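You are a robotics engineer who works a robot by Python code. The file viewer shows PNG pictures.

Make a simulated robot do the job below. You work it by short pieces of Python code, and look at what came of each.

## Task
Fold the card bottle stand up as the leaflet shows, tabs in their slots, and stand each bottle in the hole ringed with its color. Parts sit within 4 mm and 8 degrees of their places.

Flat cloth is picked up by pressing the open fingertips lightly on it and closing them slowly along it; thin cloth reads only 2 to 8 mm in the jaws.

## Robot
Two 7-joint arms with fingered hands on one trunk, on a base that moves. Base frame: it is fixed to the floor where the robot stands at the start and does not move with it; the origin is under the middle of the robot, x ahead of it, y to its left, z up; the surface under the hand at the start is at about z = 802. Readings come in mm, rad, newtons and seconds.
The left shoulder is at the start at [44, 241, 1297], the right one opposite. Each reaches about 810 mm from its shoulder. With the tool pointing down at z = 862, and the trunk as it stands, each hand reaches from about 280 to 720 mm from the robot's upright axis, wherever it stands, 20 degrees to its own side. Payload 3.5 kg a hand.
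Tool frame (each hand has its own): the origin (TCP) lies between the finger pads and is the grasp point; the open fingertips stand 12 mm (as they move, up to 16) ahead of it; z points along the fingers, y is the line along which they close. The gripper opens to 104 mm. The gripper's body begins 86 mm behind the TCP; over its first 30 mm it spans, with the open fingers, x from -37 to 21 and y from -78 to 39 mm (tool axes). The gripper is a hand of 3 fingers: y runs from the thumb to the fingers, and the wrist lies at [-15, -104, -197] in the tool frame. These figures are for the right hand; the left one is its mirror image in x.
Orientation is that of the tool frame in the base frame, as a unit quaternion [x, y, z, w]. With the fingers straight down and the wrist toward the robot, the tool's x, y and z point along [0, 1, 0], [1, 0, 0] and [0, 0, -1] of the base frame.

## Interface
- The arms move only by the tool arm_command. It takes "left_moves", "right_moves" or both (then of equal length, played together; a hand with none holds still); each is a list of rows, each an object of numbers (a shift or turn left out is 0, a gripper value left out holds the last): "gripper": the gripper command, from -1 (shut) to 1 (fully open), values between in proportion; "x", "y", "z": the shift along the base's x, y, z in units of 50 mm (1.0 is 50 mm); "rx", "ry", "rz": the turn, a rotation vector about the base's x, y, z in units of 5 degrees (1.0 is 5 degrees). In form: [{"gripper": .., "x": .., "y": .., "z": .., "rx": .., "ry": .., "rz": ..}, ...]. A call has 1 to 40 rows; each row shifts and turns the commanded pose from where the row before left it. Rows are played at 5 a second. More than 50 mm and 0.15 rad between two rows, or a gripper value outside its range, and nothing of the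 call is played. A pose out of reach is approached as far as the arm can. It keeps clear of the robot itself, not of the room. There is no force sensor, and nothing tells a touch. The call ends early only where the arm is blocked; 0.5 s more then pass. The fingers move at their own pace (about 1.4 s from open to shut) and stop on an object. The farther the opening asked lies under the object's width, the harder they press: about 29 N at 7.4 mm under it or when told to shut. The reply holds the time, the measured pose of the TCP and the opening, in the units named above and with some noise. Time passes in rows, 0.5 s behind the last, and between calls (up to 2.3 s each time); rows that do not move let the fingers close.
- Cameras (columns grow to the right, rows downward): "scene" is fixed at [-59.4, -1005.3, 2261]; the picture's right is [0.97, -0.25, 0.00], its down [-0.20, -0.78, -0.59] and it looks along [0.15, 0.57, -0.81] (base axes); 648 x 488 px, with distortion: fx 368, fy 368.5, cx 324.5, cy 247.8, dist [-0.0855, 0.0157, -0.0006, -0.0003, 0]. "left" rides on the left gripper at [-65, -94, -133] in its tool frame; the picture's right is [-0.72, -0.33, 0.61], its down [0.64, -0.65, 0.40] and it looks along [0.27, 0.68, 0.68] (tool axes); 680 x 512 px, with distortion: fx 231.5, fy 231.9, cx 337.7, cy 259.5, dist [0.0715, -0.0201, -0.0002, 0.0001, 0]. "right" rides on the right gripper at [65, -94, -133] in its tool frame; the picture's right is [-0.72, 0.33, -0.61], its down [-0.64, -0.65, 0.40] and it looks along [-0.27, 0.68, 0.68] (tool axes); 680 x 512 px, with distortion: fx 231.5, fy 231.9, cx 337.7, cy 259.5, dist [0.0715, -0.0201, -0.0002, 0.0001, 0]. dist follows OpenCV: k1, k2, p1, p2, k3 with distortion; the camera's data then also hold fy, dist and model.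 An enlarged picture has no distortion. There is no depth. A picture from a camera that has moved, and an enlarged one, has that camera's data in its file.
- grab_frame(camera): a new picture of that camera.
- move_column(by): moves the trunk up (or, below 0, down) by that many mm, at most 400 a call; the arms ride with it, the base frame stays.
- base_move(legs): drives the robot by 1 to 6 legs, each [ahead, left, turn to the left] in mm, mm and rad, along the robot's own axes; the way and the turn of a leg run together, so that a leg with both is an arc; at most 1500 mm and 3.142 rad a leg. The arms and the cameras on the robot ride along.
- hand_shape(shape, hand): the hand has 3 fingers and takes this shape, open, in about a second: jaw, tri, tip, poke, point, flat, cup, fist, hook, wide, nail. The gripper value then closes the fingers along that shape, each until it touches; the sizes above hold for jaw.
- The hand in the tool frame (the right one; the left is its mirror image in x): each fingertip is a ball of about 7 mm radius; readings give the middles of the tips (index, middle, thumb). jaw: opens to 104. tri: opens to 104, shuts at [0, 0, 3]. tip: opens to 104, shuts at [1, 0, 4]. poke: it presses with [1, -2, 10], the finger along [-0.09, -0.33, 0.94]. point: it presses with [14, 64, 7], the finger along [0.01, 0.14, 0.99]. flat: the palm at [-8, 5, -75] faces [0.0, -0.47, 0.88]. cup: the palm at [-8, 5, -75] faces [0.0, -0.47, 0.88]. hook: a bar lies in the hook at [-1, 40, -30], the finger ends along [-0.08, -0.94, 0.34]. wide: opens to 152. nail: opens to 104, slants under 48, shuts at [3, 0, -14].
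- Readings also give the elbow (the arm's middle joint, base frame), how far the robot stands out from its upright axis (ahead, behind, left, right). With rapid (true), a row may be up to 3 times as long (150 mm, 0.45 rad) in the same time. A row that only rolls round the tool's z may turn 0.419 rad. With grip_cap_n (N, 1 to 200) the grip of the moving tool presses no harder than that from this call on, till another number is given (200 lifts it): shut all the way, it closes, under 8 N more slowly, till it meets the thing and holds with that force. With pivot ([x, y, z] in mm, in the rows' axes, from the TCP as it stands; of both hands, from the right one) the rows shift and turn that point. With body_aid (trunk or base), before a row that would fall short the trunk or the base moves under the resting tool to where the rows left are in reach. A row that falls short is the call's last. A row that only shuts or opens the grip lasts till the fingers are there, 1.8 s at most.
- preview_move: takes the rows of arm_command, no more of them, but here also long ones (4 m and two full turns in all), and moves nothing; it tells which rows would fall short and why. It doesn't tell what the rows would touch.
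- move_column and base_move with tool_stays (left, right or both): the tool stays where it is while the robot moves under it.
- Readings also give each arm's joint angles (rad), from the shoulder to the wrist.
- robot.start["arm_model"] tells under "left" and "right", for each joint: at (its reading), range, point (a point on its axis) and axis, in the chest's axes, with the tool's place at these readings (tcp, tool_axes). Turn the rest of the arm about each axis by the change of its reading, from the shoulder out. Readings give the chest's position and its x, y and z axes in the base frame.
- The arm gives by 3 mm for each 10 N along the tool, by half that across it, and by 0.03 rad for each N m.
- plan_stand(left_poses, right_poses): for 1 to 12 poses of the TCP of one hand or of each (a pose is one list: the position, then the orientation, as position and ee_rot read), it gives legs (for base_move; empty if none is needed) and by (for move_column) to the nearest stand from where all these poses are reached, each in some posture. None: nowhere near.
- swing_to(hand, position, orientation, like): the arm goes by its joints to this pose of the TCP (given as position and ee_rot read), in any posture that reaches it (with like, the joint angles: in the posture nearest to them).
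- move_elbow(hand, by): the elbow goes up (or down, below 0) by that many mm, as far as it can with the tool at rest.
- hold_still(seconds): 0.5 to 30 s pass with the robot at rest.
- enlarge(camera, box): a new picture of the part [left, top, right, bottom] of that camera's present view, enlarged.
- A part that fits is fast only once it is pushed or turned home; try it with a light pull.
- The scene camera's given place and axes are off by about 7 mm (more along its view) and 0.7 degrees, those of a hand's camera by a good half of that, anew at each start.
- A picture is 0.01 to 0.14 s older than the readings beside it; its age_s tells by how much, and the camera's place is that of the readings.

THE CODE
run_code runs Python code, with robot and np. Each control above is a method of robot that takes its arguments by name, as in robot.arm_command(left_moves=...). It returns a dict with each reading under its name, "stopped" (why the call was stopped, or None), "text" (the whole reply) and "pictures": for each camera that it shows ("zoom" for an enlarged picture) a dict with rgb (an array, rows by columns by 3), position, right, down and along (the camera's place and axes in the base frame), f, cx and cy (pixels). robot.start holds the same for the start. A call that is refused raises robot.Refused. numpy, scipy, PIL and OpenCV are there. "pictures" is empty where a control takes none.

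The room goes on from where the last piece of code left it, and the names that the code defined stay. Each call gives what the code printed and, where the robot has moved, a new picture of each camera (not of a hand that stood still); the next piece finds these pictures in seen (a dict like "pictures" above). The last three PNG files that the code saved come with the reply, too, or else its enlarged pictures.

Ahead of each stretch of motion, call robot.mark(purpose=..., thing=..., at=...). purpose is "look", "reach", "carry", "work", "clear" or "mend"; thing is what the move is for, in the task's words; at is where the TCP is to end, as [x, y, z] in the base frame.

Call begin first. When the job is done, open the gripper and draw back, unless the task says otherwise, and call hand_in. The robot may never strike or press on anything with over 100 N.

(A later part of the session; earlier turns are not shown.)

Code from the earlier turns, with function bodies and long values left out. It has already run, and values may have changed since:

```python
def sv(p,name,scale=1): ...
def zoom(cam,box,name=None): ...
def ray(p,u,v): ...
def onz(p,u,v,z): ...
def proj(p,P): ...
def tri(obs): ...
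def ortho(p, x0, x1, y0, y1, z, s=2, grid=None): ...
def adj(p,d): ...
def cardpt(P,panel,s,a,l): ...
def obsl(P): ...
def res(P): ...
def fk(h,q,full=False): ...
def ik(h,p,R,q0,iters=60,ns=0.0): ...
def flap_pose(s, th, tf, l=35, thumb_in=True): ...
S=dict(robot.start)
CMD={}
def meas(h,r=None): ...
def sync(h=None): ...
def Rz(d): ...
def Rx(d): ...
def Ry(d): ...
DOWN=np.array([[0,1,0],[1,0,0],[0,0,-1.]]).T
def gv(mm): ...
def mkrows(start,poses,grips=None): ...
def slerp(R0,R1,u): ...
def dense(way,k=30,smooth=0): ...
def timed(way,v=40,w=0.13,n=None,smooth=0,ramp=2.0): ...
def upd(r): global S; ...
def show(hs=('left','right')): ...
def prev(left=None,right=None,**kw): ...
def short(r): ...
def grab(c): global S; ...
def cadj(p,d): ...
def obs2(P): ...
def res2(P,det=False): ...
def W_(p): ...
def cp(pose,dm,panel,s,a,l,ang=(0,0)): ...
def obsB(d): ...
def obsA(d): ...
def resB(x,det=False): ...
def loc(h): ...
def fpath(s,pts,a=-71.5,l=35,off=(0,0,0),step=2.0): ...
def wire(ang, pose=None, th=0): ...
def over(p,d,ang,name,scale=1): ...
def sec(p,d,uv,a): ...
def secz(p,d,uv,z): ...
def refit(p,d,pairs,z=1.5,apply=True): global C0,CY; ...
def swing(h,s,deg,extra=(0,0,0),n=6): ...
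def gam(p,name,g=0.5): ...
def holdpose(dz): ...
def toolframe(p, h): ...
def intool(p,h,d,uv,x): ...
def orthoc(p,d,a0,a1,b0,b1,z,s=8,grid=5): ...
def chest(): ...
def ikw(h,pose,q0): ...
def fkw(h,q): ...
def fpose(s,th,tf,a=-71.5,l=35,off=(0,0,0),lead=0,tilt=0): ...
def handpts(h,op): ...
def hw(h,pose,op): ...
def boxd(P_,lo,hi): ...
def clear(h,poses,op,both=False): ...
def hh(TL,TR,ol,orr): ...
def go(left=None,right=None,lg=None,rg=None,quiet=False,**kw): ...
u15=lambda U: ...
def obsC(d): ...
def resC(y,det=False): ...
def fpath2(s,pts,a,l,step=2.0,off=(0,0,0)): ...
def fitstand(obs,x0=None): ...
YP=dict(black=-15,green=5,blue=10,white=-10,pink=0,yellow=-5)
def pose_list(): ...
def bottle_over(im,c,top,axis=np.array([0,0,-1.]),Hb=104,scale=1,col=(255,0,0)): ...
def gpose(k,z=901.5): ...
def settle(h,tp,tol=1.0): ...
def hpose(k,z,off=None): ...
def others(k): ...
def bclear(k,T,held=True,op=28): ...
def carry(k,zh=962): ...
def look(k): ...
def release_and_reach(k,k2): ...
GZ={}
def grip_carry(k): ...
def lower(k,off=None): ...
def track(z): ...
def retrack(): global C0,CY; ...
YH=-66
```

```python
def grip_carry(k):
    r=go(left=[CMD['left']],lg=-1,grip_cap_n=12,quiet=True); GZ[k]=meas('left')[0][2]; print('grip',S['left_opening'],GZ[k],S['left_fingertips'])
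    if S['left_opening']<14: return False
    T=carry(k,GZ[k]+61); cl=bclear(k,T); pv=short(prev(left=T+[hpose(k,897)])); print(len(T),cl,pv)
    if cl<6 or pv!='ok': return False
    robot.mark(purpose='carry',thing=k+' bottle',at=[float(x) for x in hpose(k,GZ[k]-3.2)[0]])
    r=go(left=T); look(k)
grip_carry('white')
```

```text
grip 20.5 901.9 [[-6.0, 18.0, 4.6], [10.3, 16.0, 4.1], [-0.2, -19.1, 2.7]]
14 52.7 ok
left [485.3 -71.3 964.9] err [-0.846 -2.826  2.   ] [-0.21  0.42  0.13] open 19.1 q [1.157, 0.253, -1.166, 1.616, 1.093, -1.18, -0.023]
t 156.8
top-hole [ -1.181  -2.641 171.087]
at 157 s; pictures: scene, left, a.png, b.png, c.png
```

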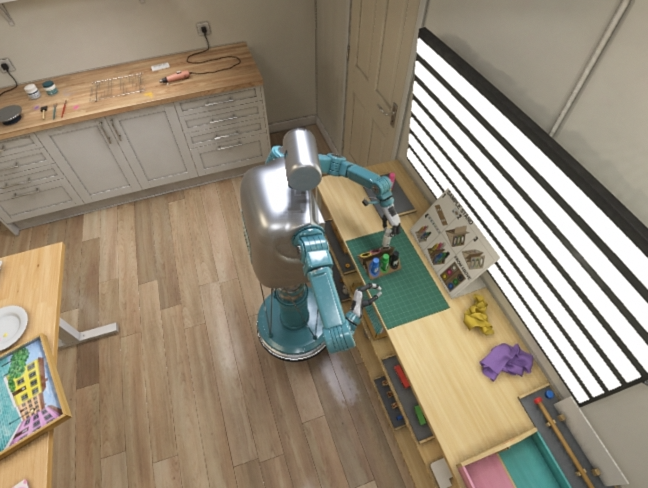

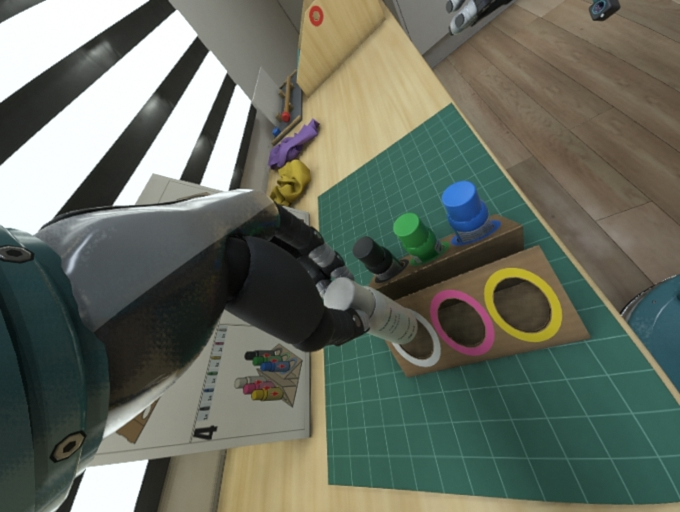

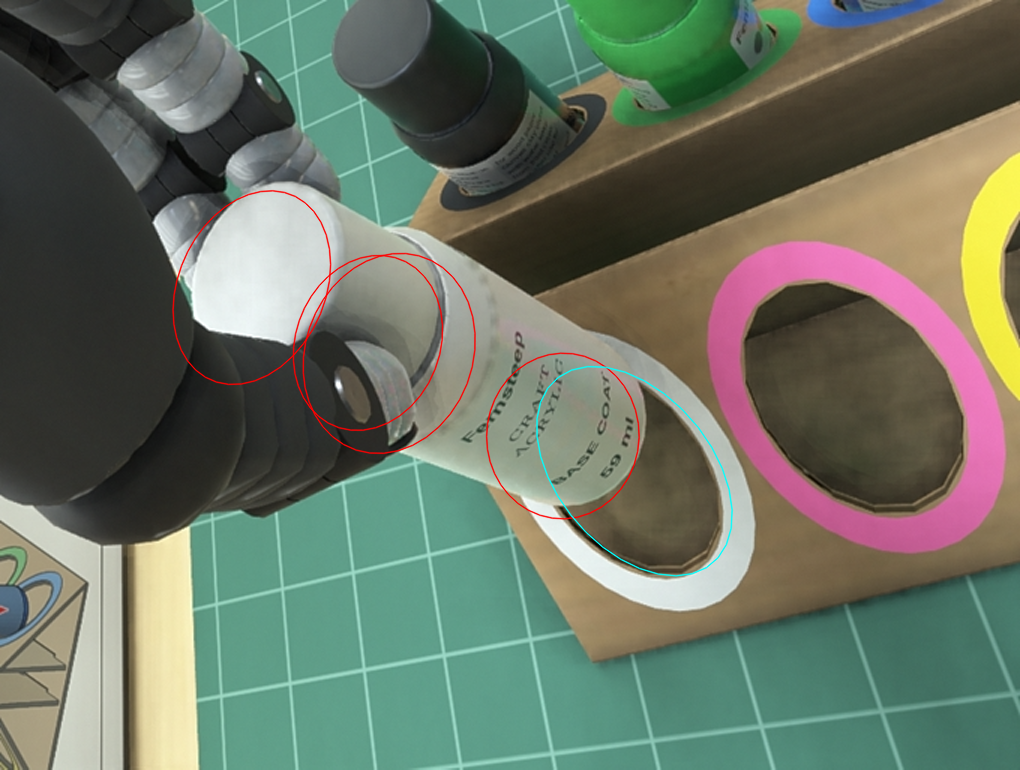

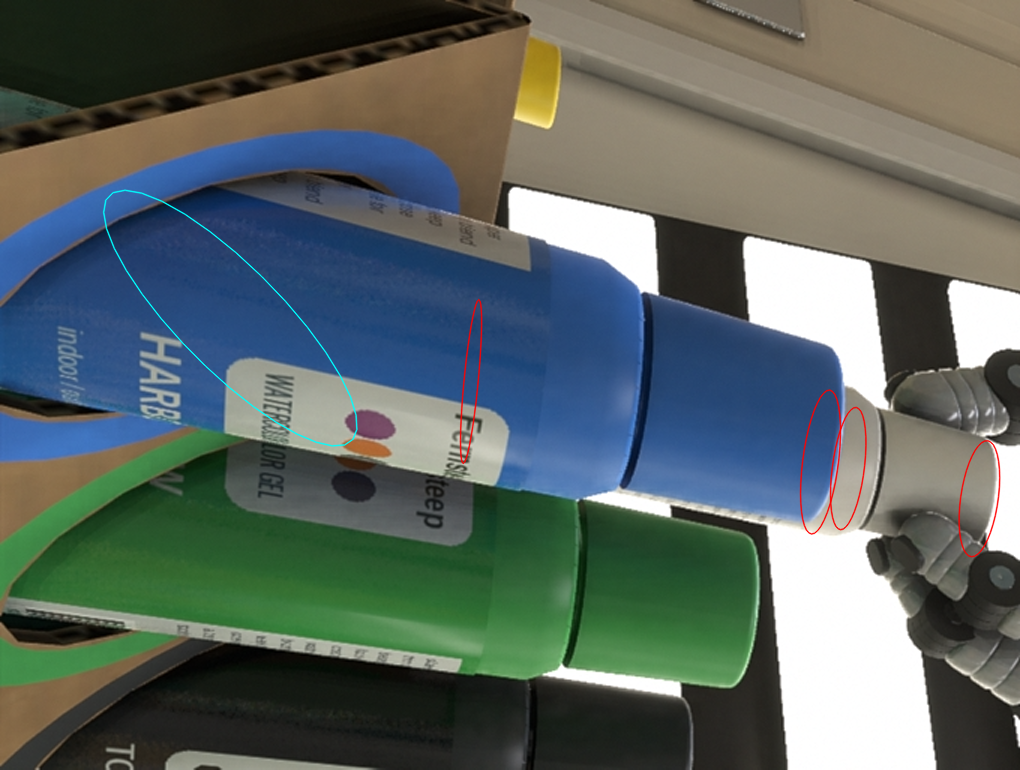

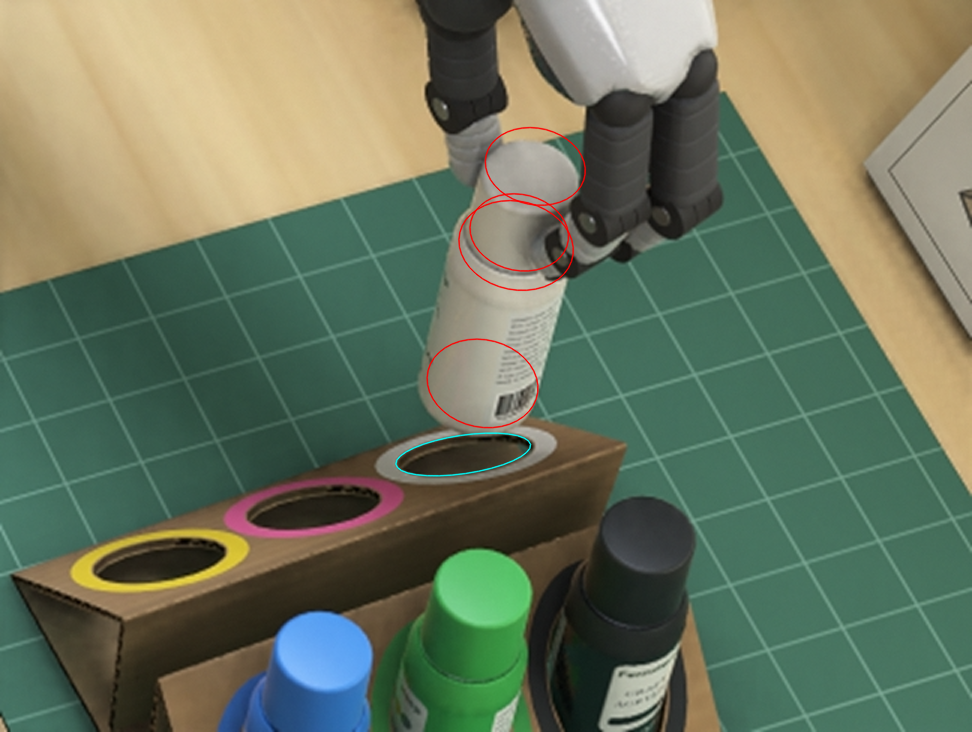

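```python
lower('white',np.array([0.8,-0.9,0])); look('white')
```

```text
off [0.574 0.48  1.1  ]
left [489.  -69.7 899.1] err [ 2.894 -3.3    1.4  ] [-0.32  0.4   0.13] open 18.2 q [1.054, 0.244, -1.21, 1.518, 1.033, -1.054, -0.11]
t 160.1
at end [ 2.174 -1.42   0.3  ] [[-7.8, 17.2, 4.7], [11.2, 14.4, 4.3], [1.3, -18.3, 2.7]]
top-hole [  2.714  -1.59  105.285]
at 160 s; pictures: scene, left, a.png, b.png, c.png
```

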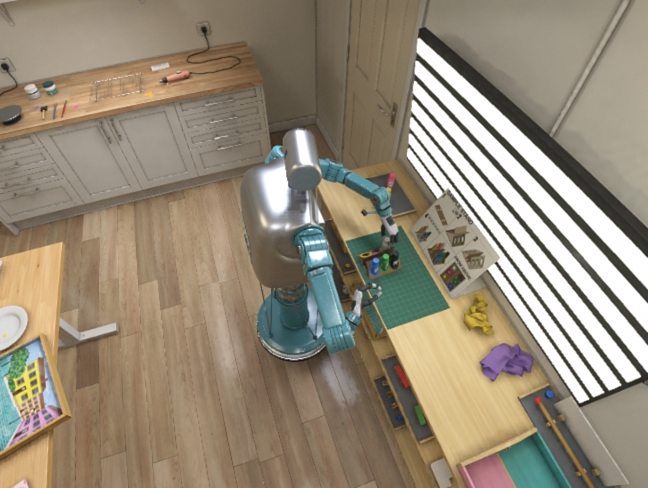

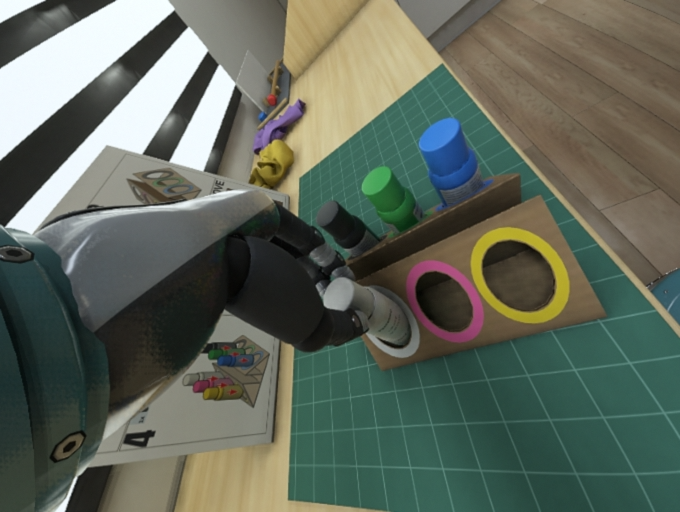

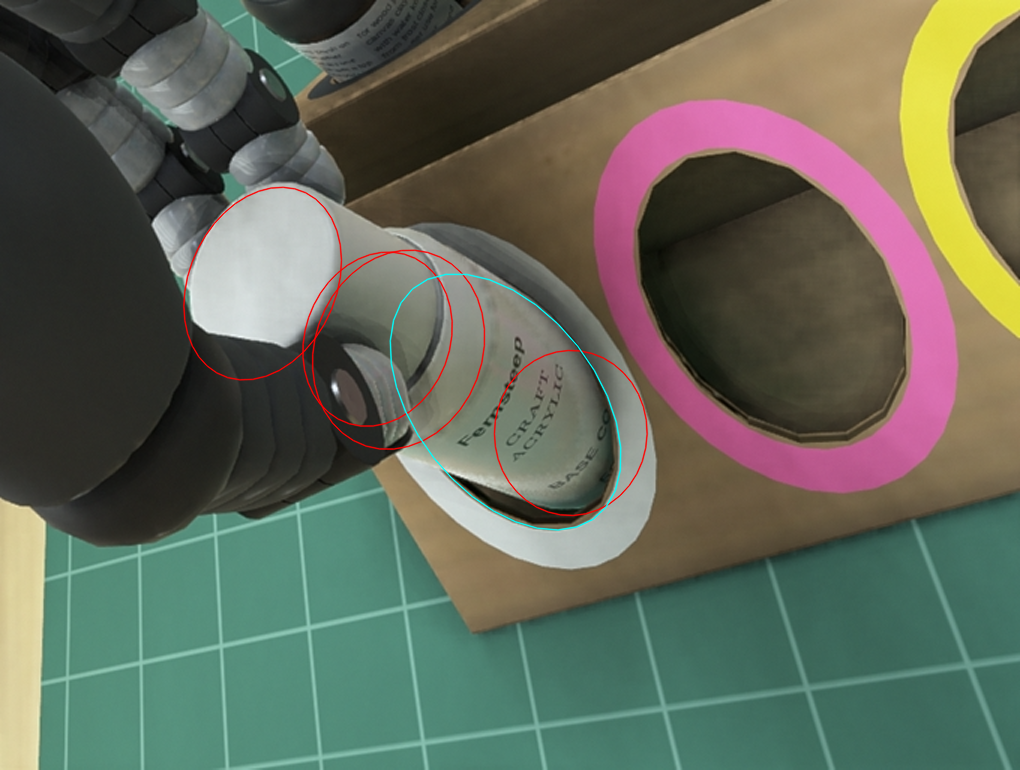

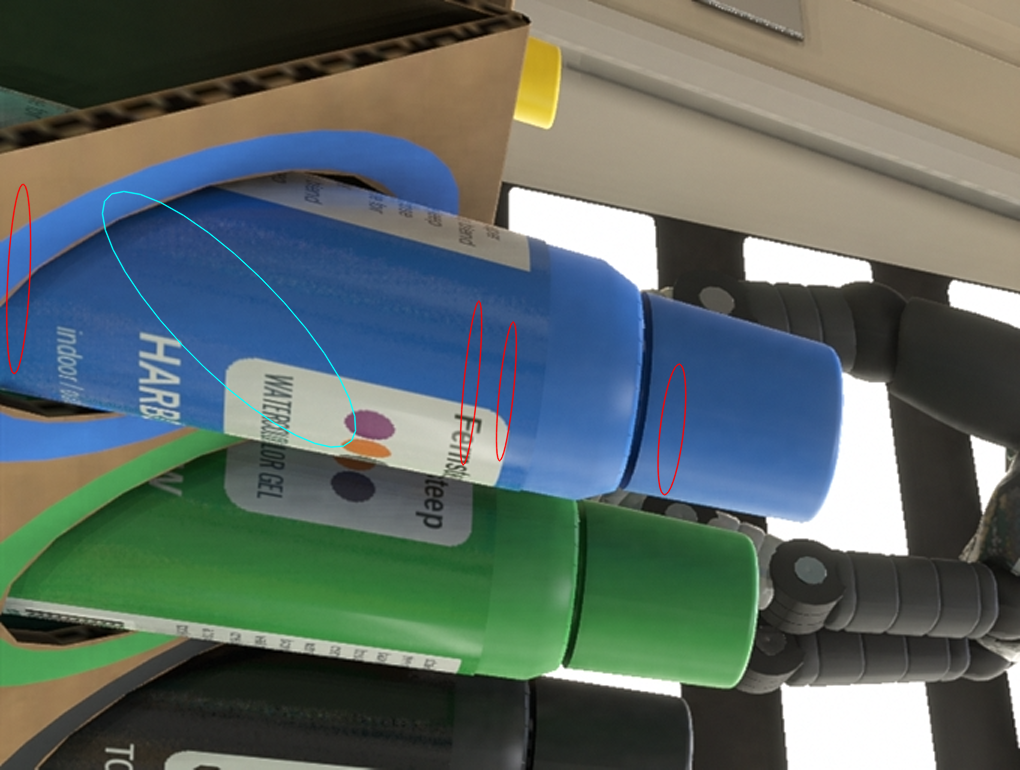

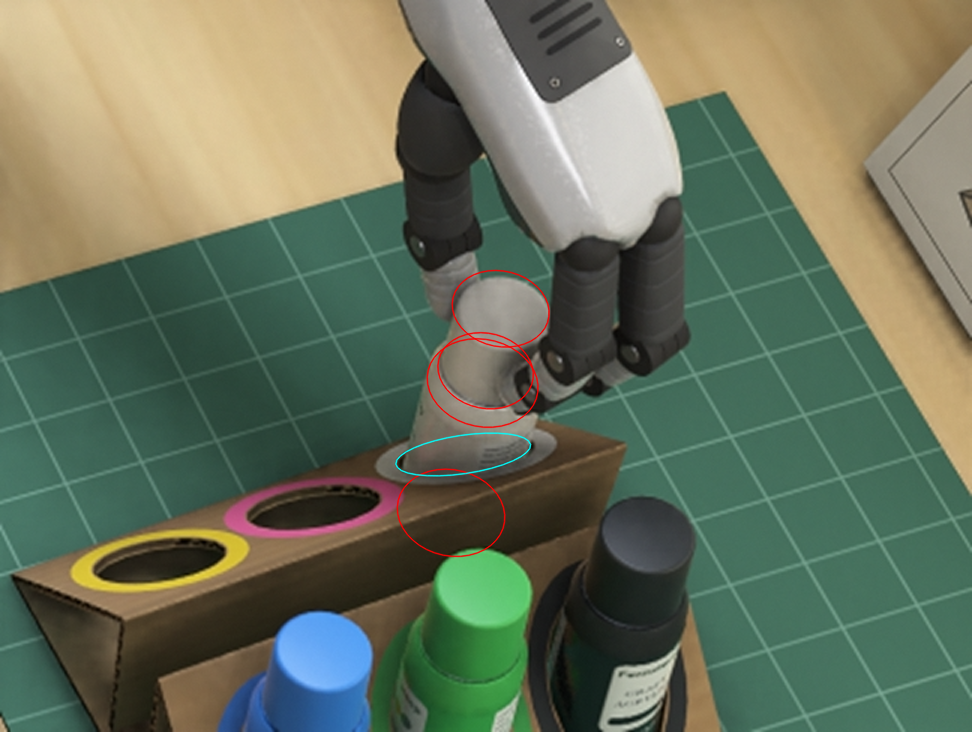

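```python
ok=release_and_reach('white','pink'); retrack()
```

```text
16 8.1 ok
left [663.9 332.7 900.4] err [ 2.481 -0.647 -1.1  ] [0.01 0.16 0.18] open 47.8 q [1.148, 0.569, -0.909, 0.836, 1.1, -0.892, -0.141]
t 165.4
off [-0.019 -2.847 -0.2  ]
5 stand shift [-0.007  0.926] -0.43084118419168194 res 0.26
at 166 s; pictures: scene, left, a.png, b.png, c.png
```

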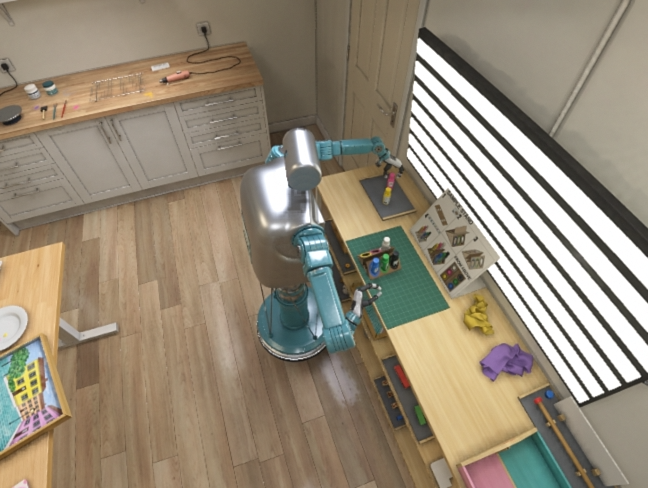

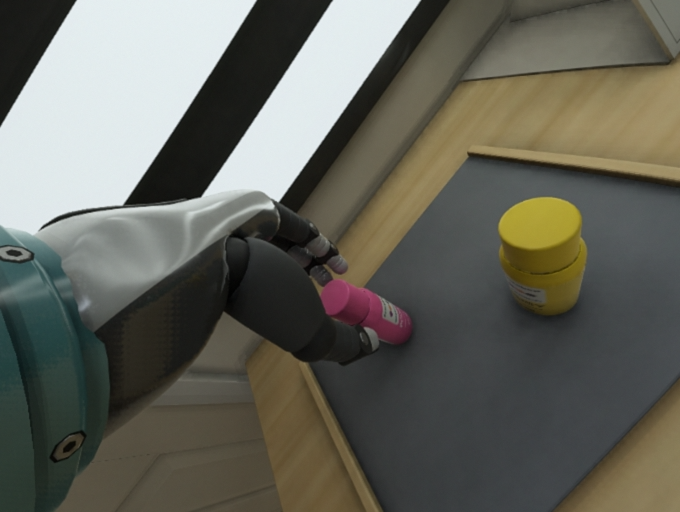

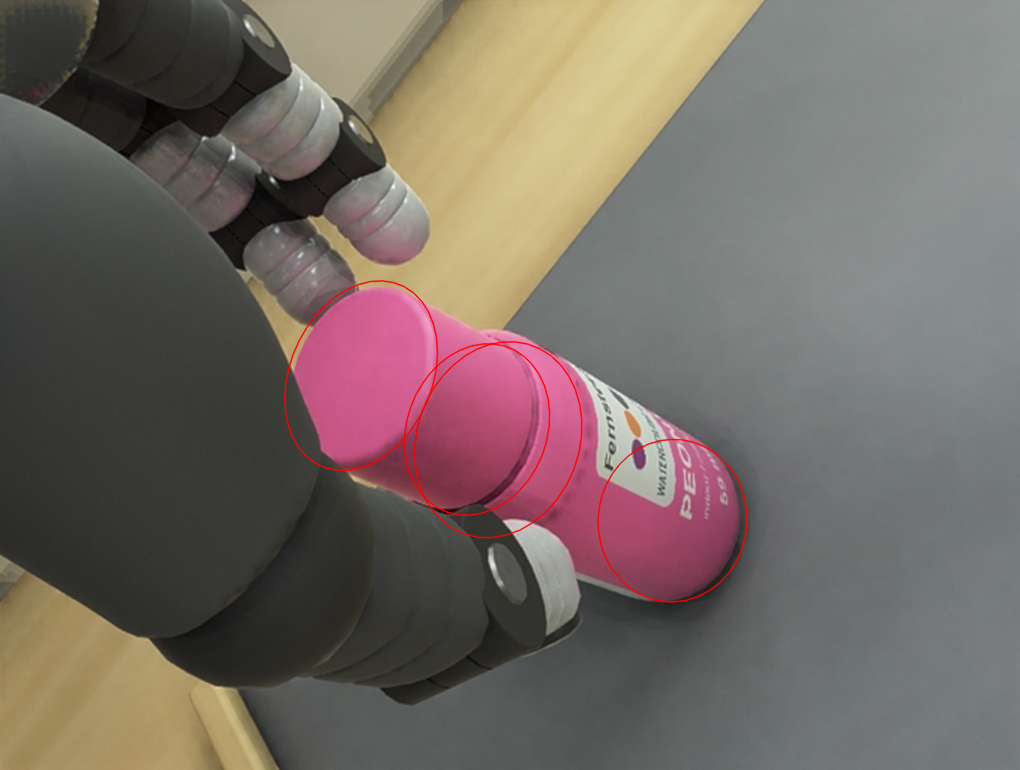

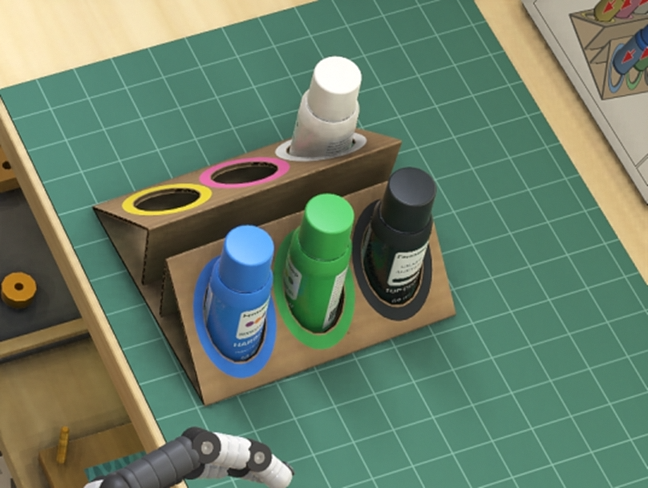

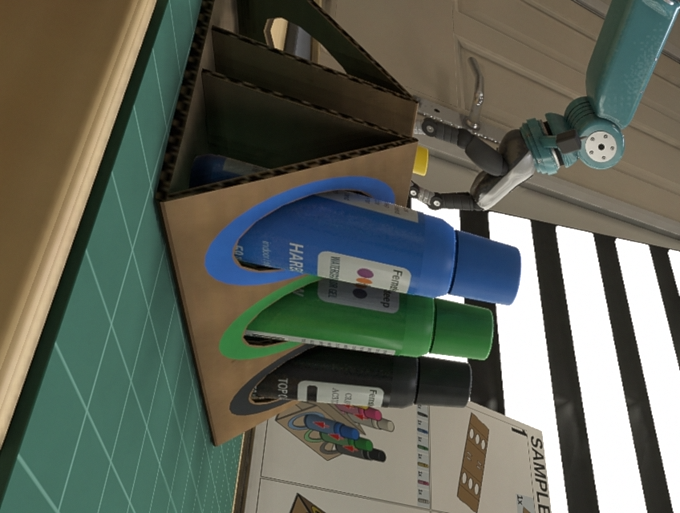

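```python
p,R=CMD['left']; go(left=[(p+[0,1.9,0],R)],quiet=True); print(meas('left')[0]-gpose('pink')[0])
grip_carry('pink')
```

```text
[-0.619  0.853 -0.2  ]
grip 19.7 901.2 [[-6.1, 15.8, 4.4], [11.0, 15.2, 3.2], [0.4, -19.2, 2.8]]
18 19.7 ok
left [439.6 -77.5 963.1] err [ 3.874 -1.504  0.9  ] [-0.07  0.34  0.13] open 18.7 q [1.122, 0.293, -1.213, 1.808, 1.007, -1.204, 0.138]
t 172.1
top-hole [  3.664  -2.058 169.292]
at 172 s; pictures: scene, left, a.png, b.png, c.png
```

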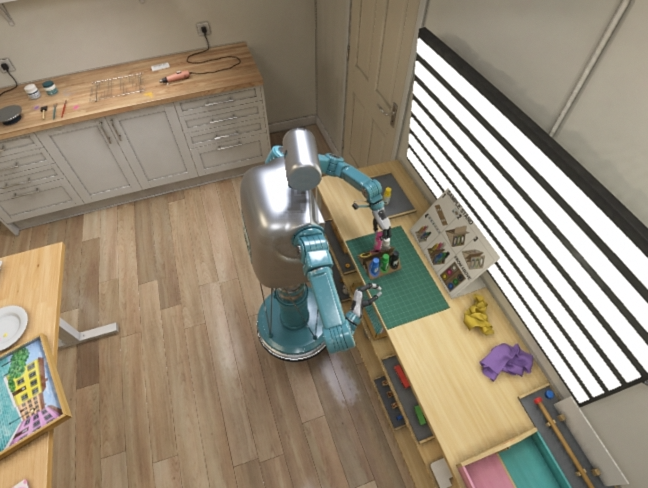

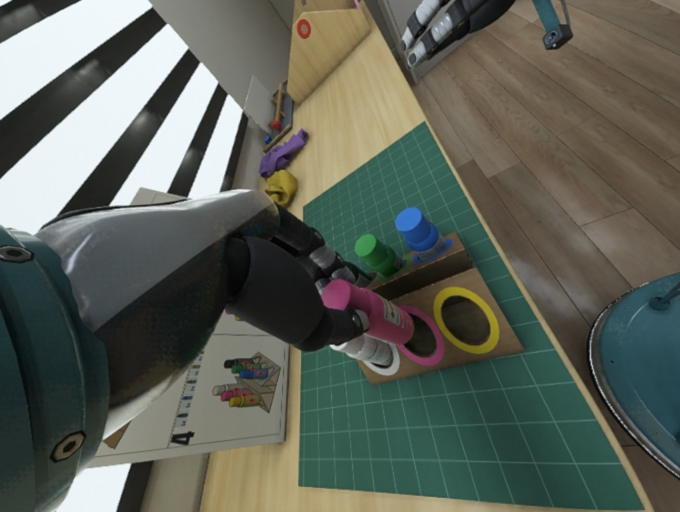

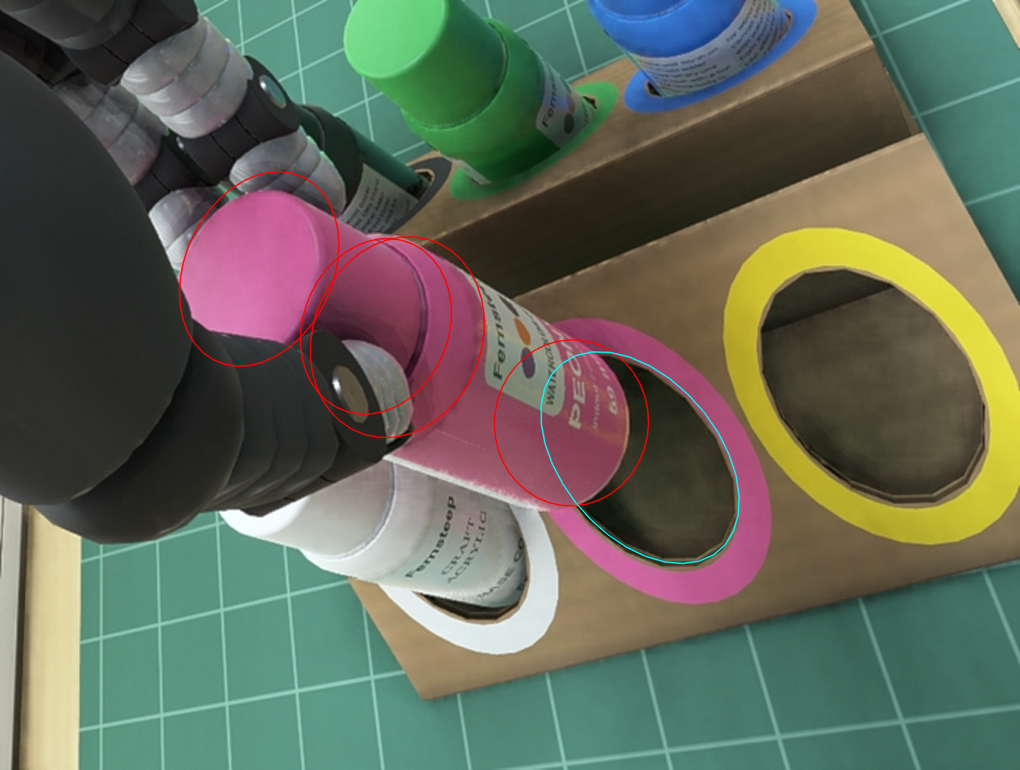

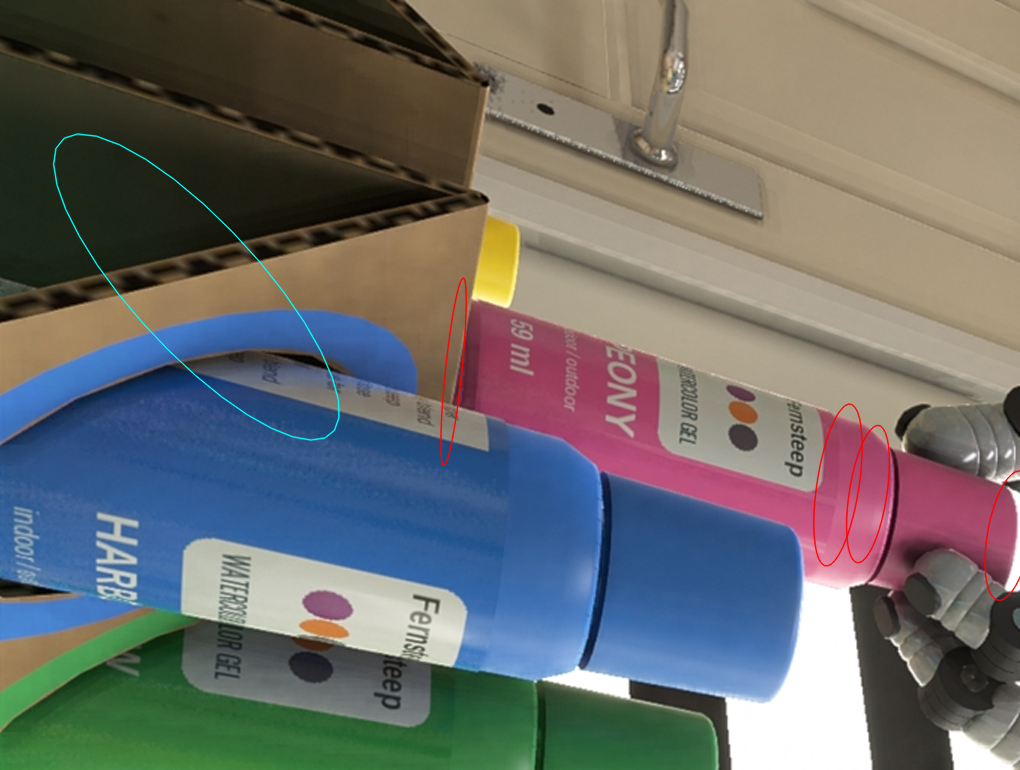

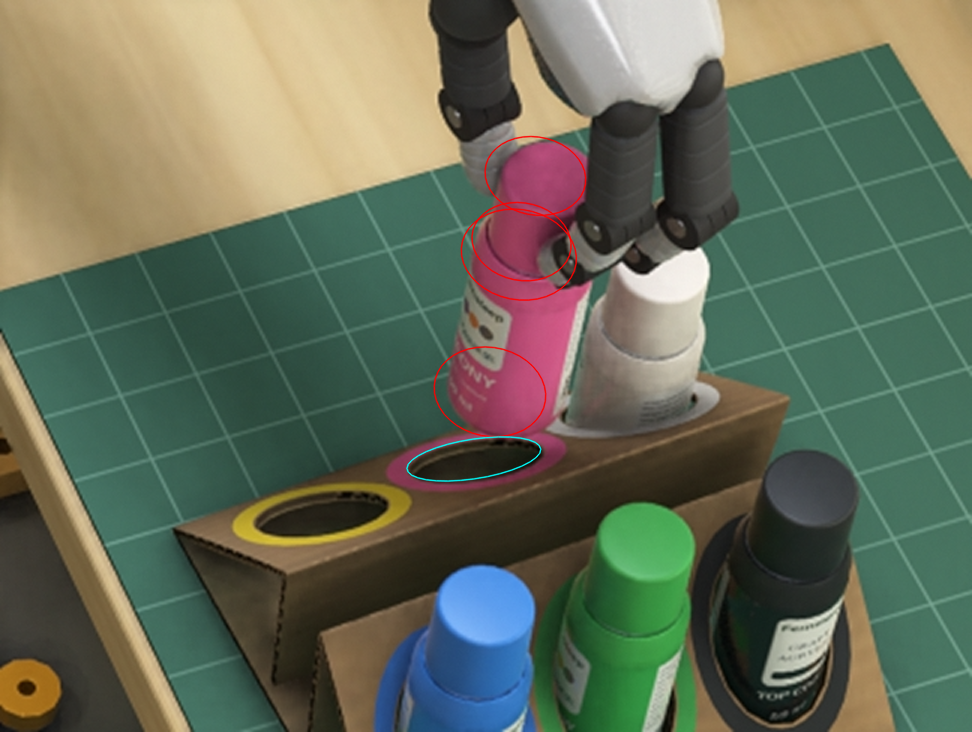

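```python
lower('pink',np.array([1.7,-0.8,0])); look('pink')
```

```text
off [-0.043 -0.523  1.1  ]
left [435.6 -76.4 897.8] err [ 3.323 -1.613  0.8  ] [-0.16  0.2   0.13] open 19.1 q [1.011, 0.305, -1.272, 1.745, 0.915, -1.082, 0.084]
t 174.7
at end [ 0.057 -0.323 -0.3  ] [[-6.1, 15.8, 4.4], [11.0, 15.2, 3.2], [0.4, -19.2, 2.8]]
top-hole [ -0.148  -0.356 103.993]
at 175 s; pictures: scene, left, a.png, b.png, c.png
```

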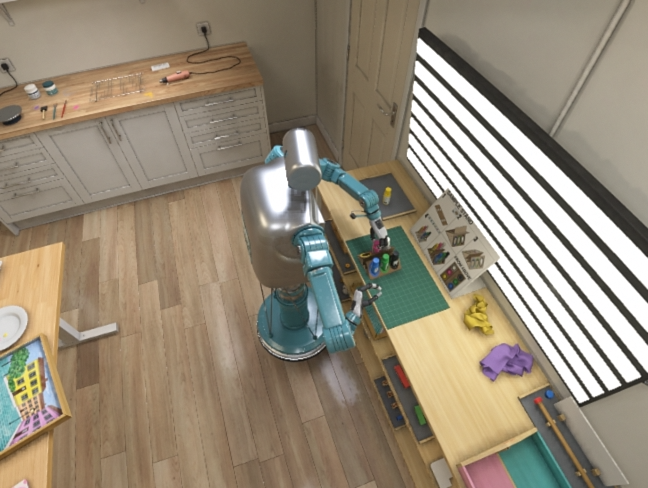

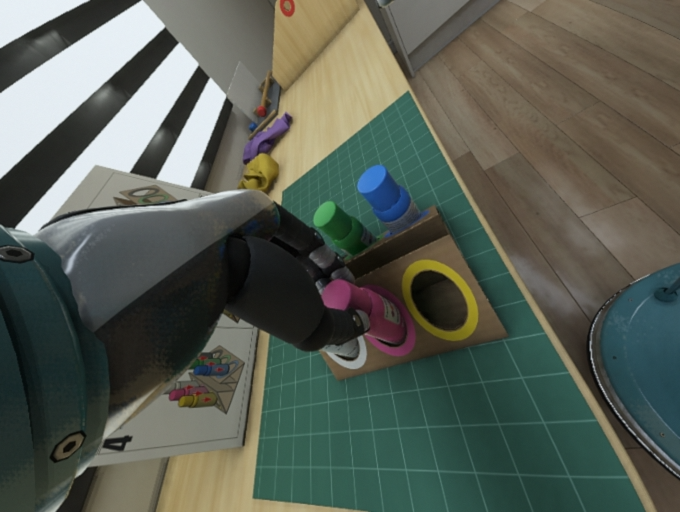

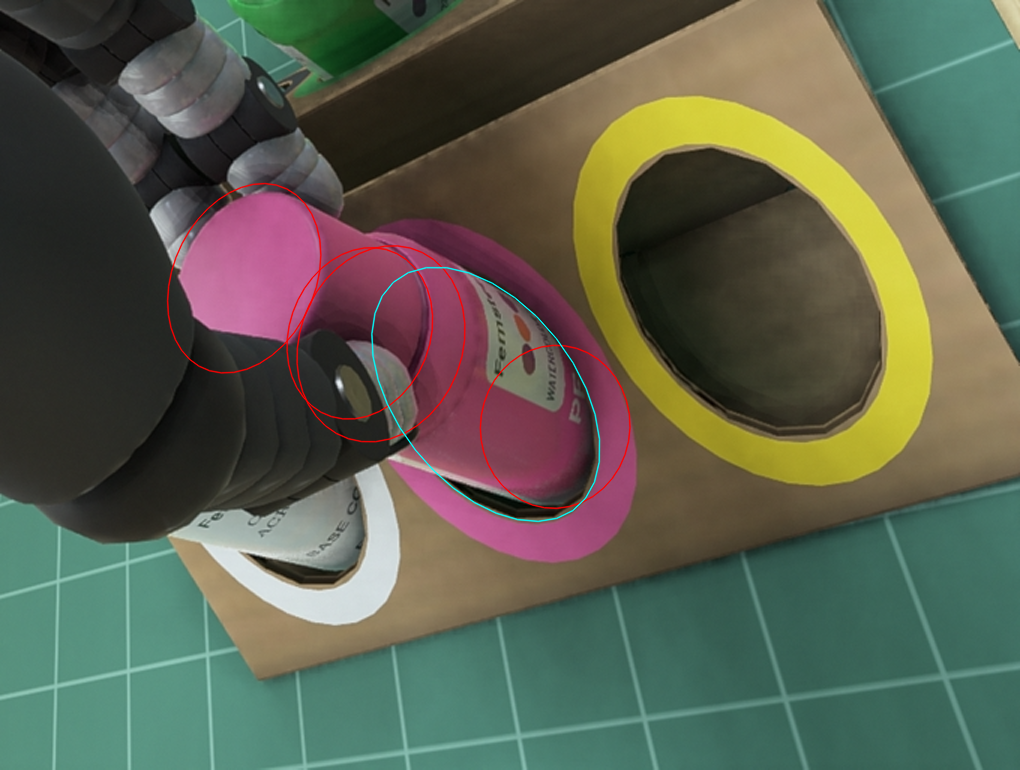

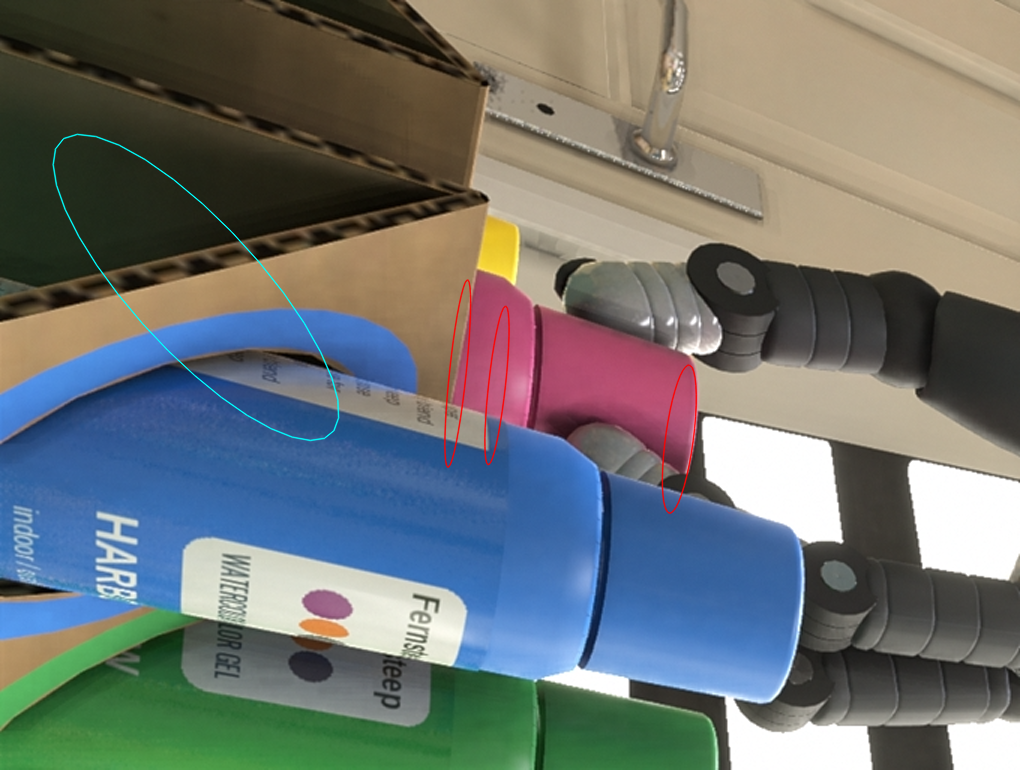

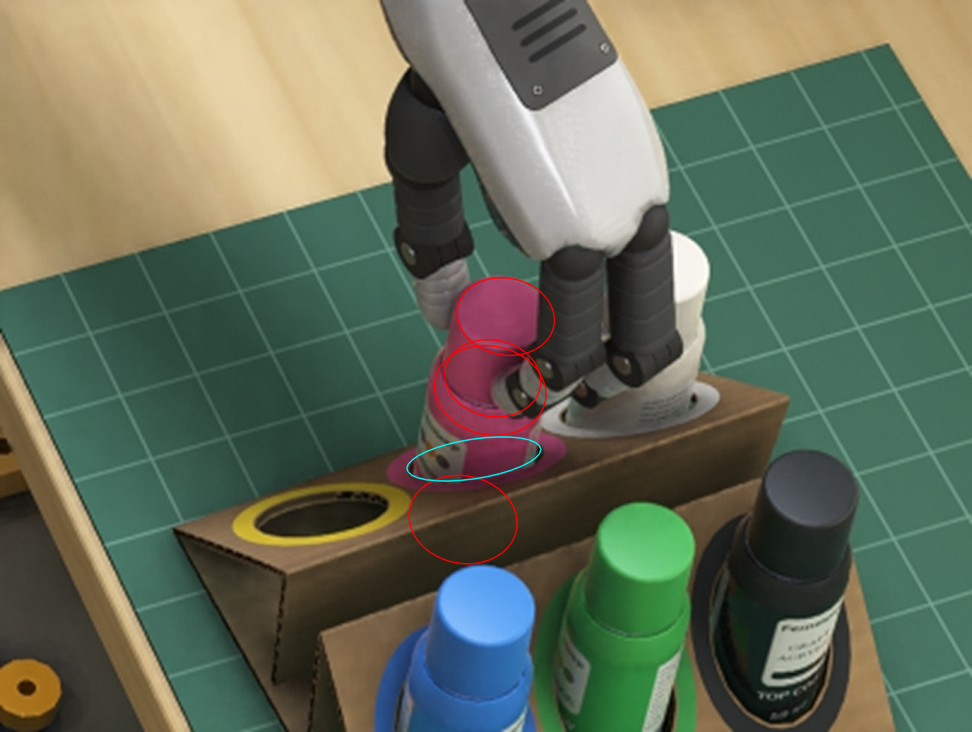

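```python
ok=release_and_reach('pink','yellow'); retrack()
```

```text
14 7.6 ok
left [604.5 232.9 902.4] err [ 2.252 -1.957  0.9  ] [ 0.06 -0.1  -0.16] open 48.2 q [1.042, 0.695, -1.007, 1.34, 1.087, -0.932, -0.003]
t 179.4
off [ 0.652 -0.457  0.6  ]
5 stand shift [-0.021  0.897] -0.4178320183229356 res 0.25
at 180 s; pictures: scene, left, a.png, b.png, c.png
```

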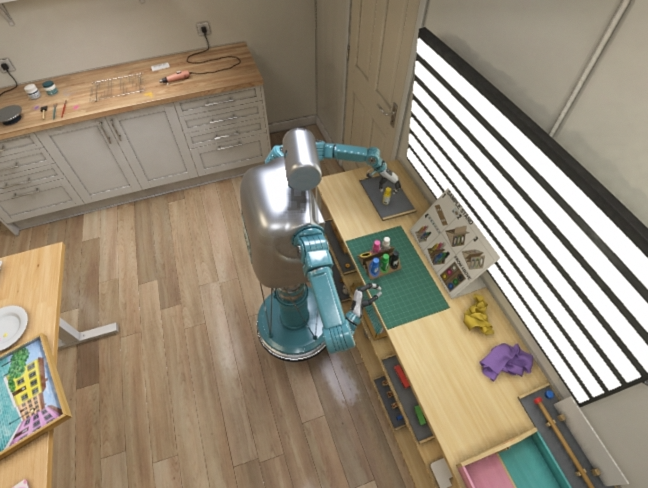

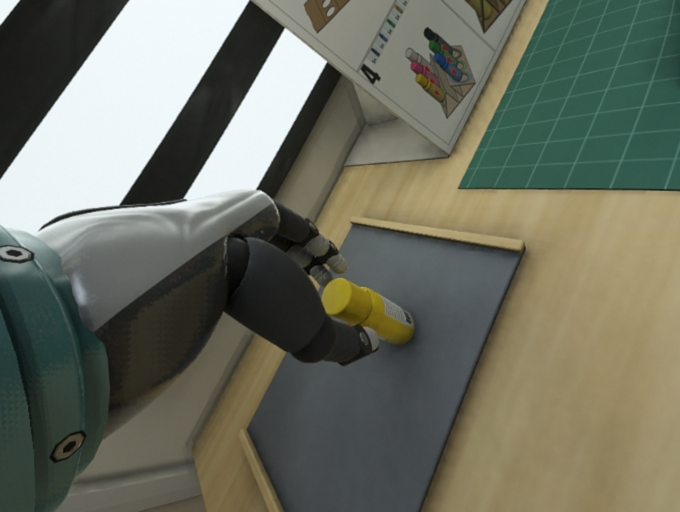

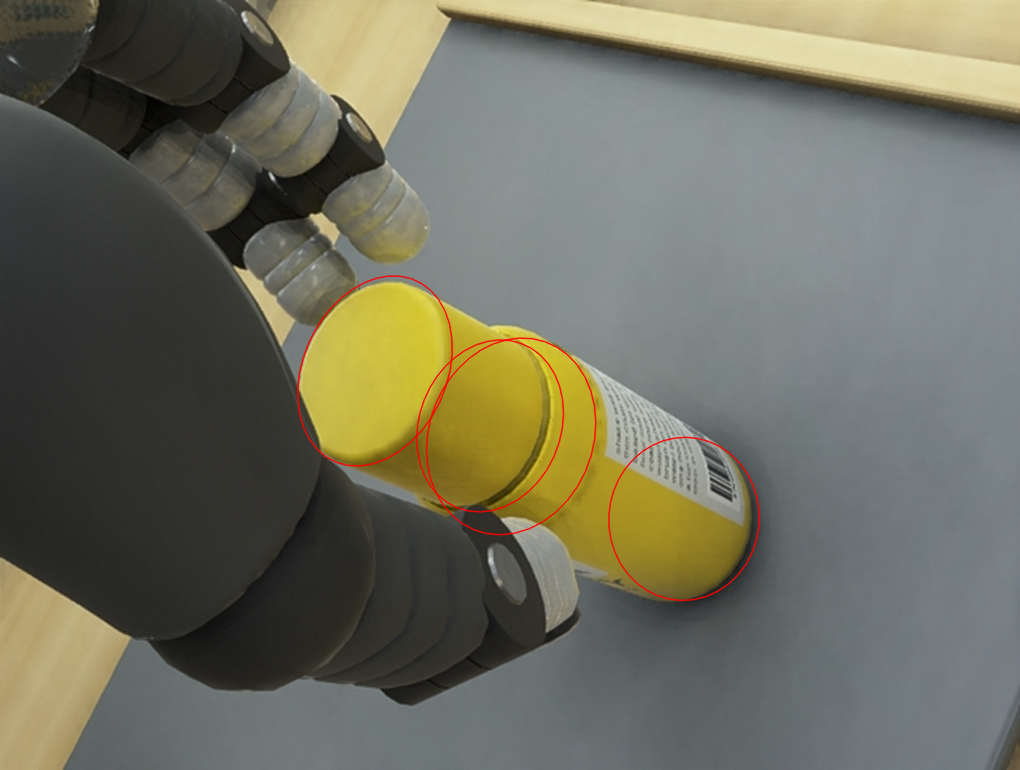

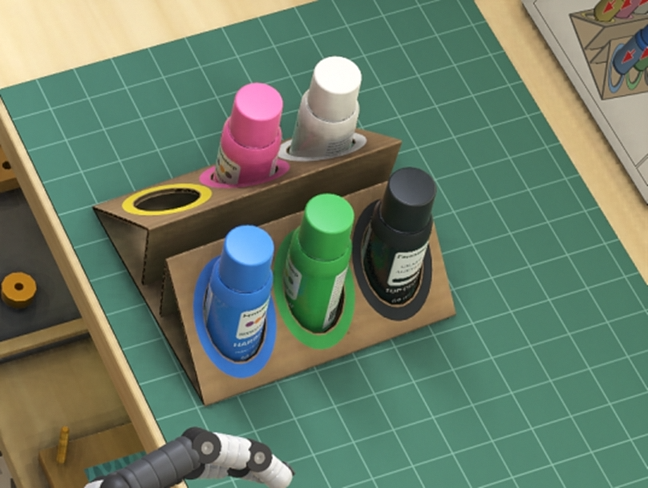

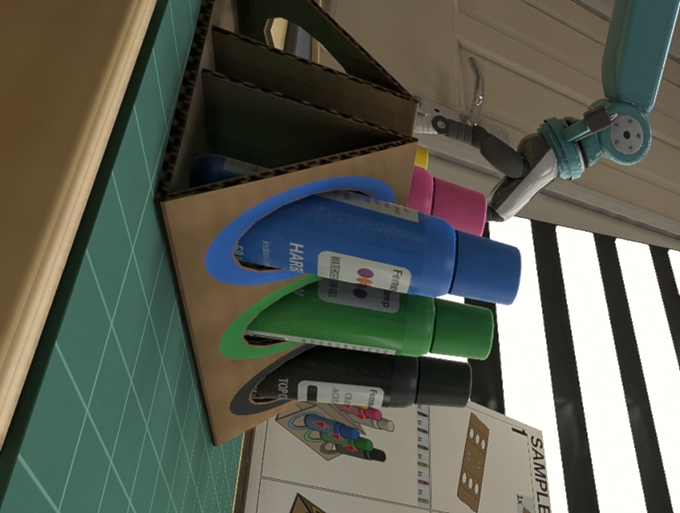

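```python
grip_carry('yellow')
```

```text
grip 21.0 901.8 [[-4.9, 18.2, 4.1], [10.6, 16.0, 4.1], [-0.7, -17.3, 3.4]]
15 19.8 ok
left [386.4 -85.1 960.4] err [ 1.127 -1.462 -2.4  ] [-0.02  0.11 -0.23] open 20.5 q [1.1, 0.311, -1.274, 1.997, 0.911, -1.25, 0.311]
t 185.3
top-hole [  0.921  -1.618 166.597]
at 185 s; pictures: scene, left, a.png, b.png, c.png
```

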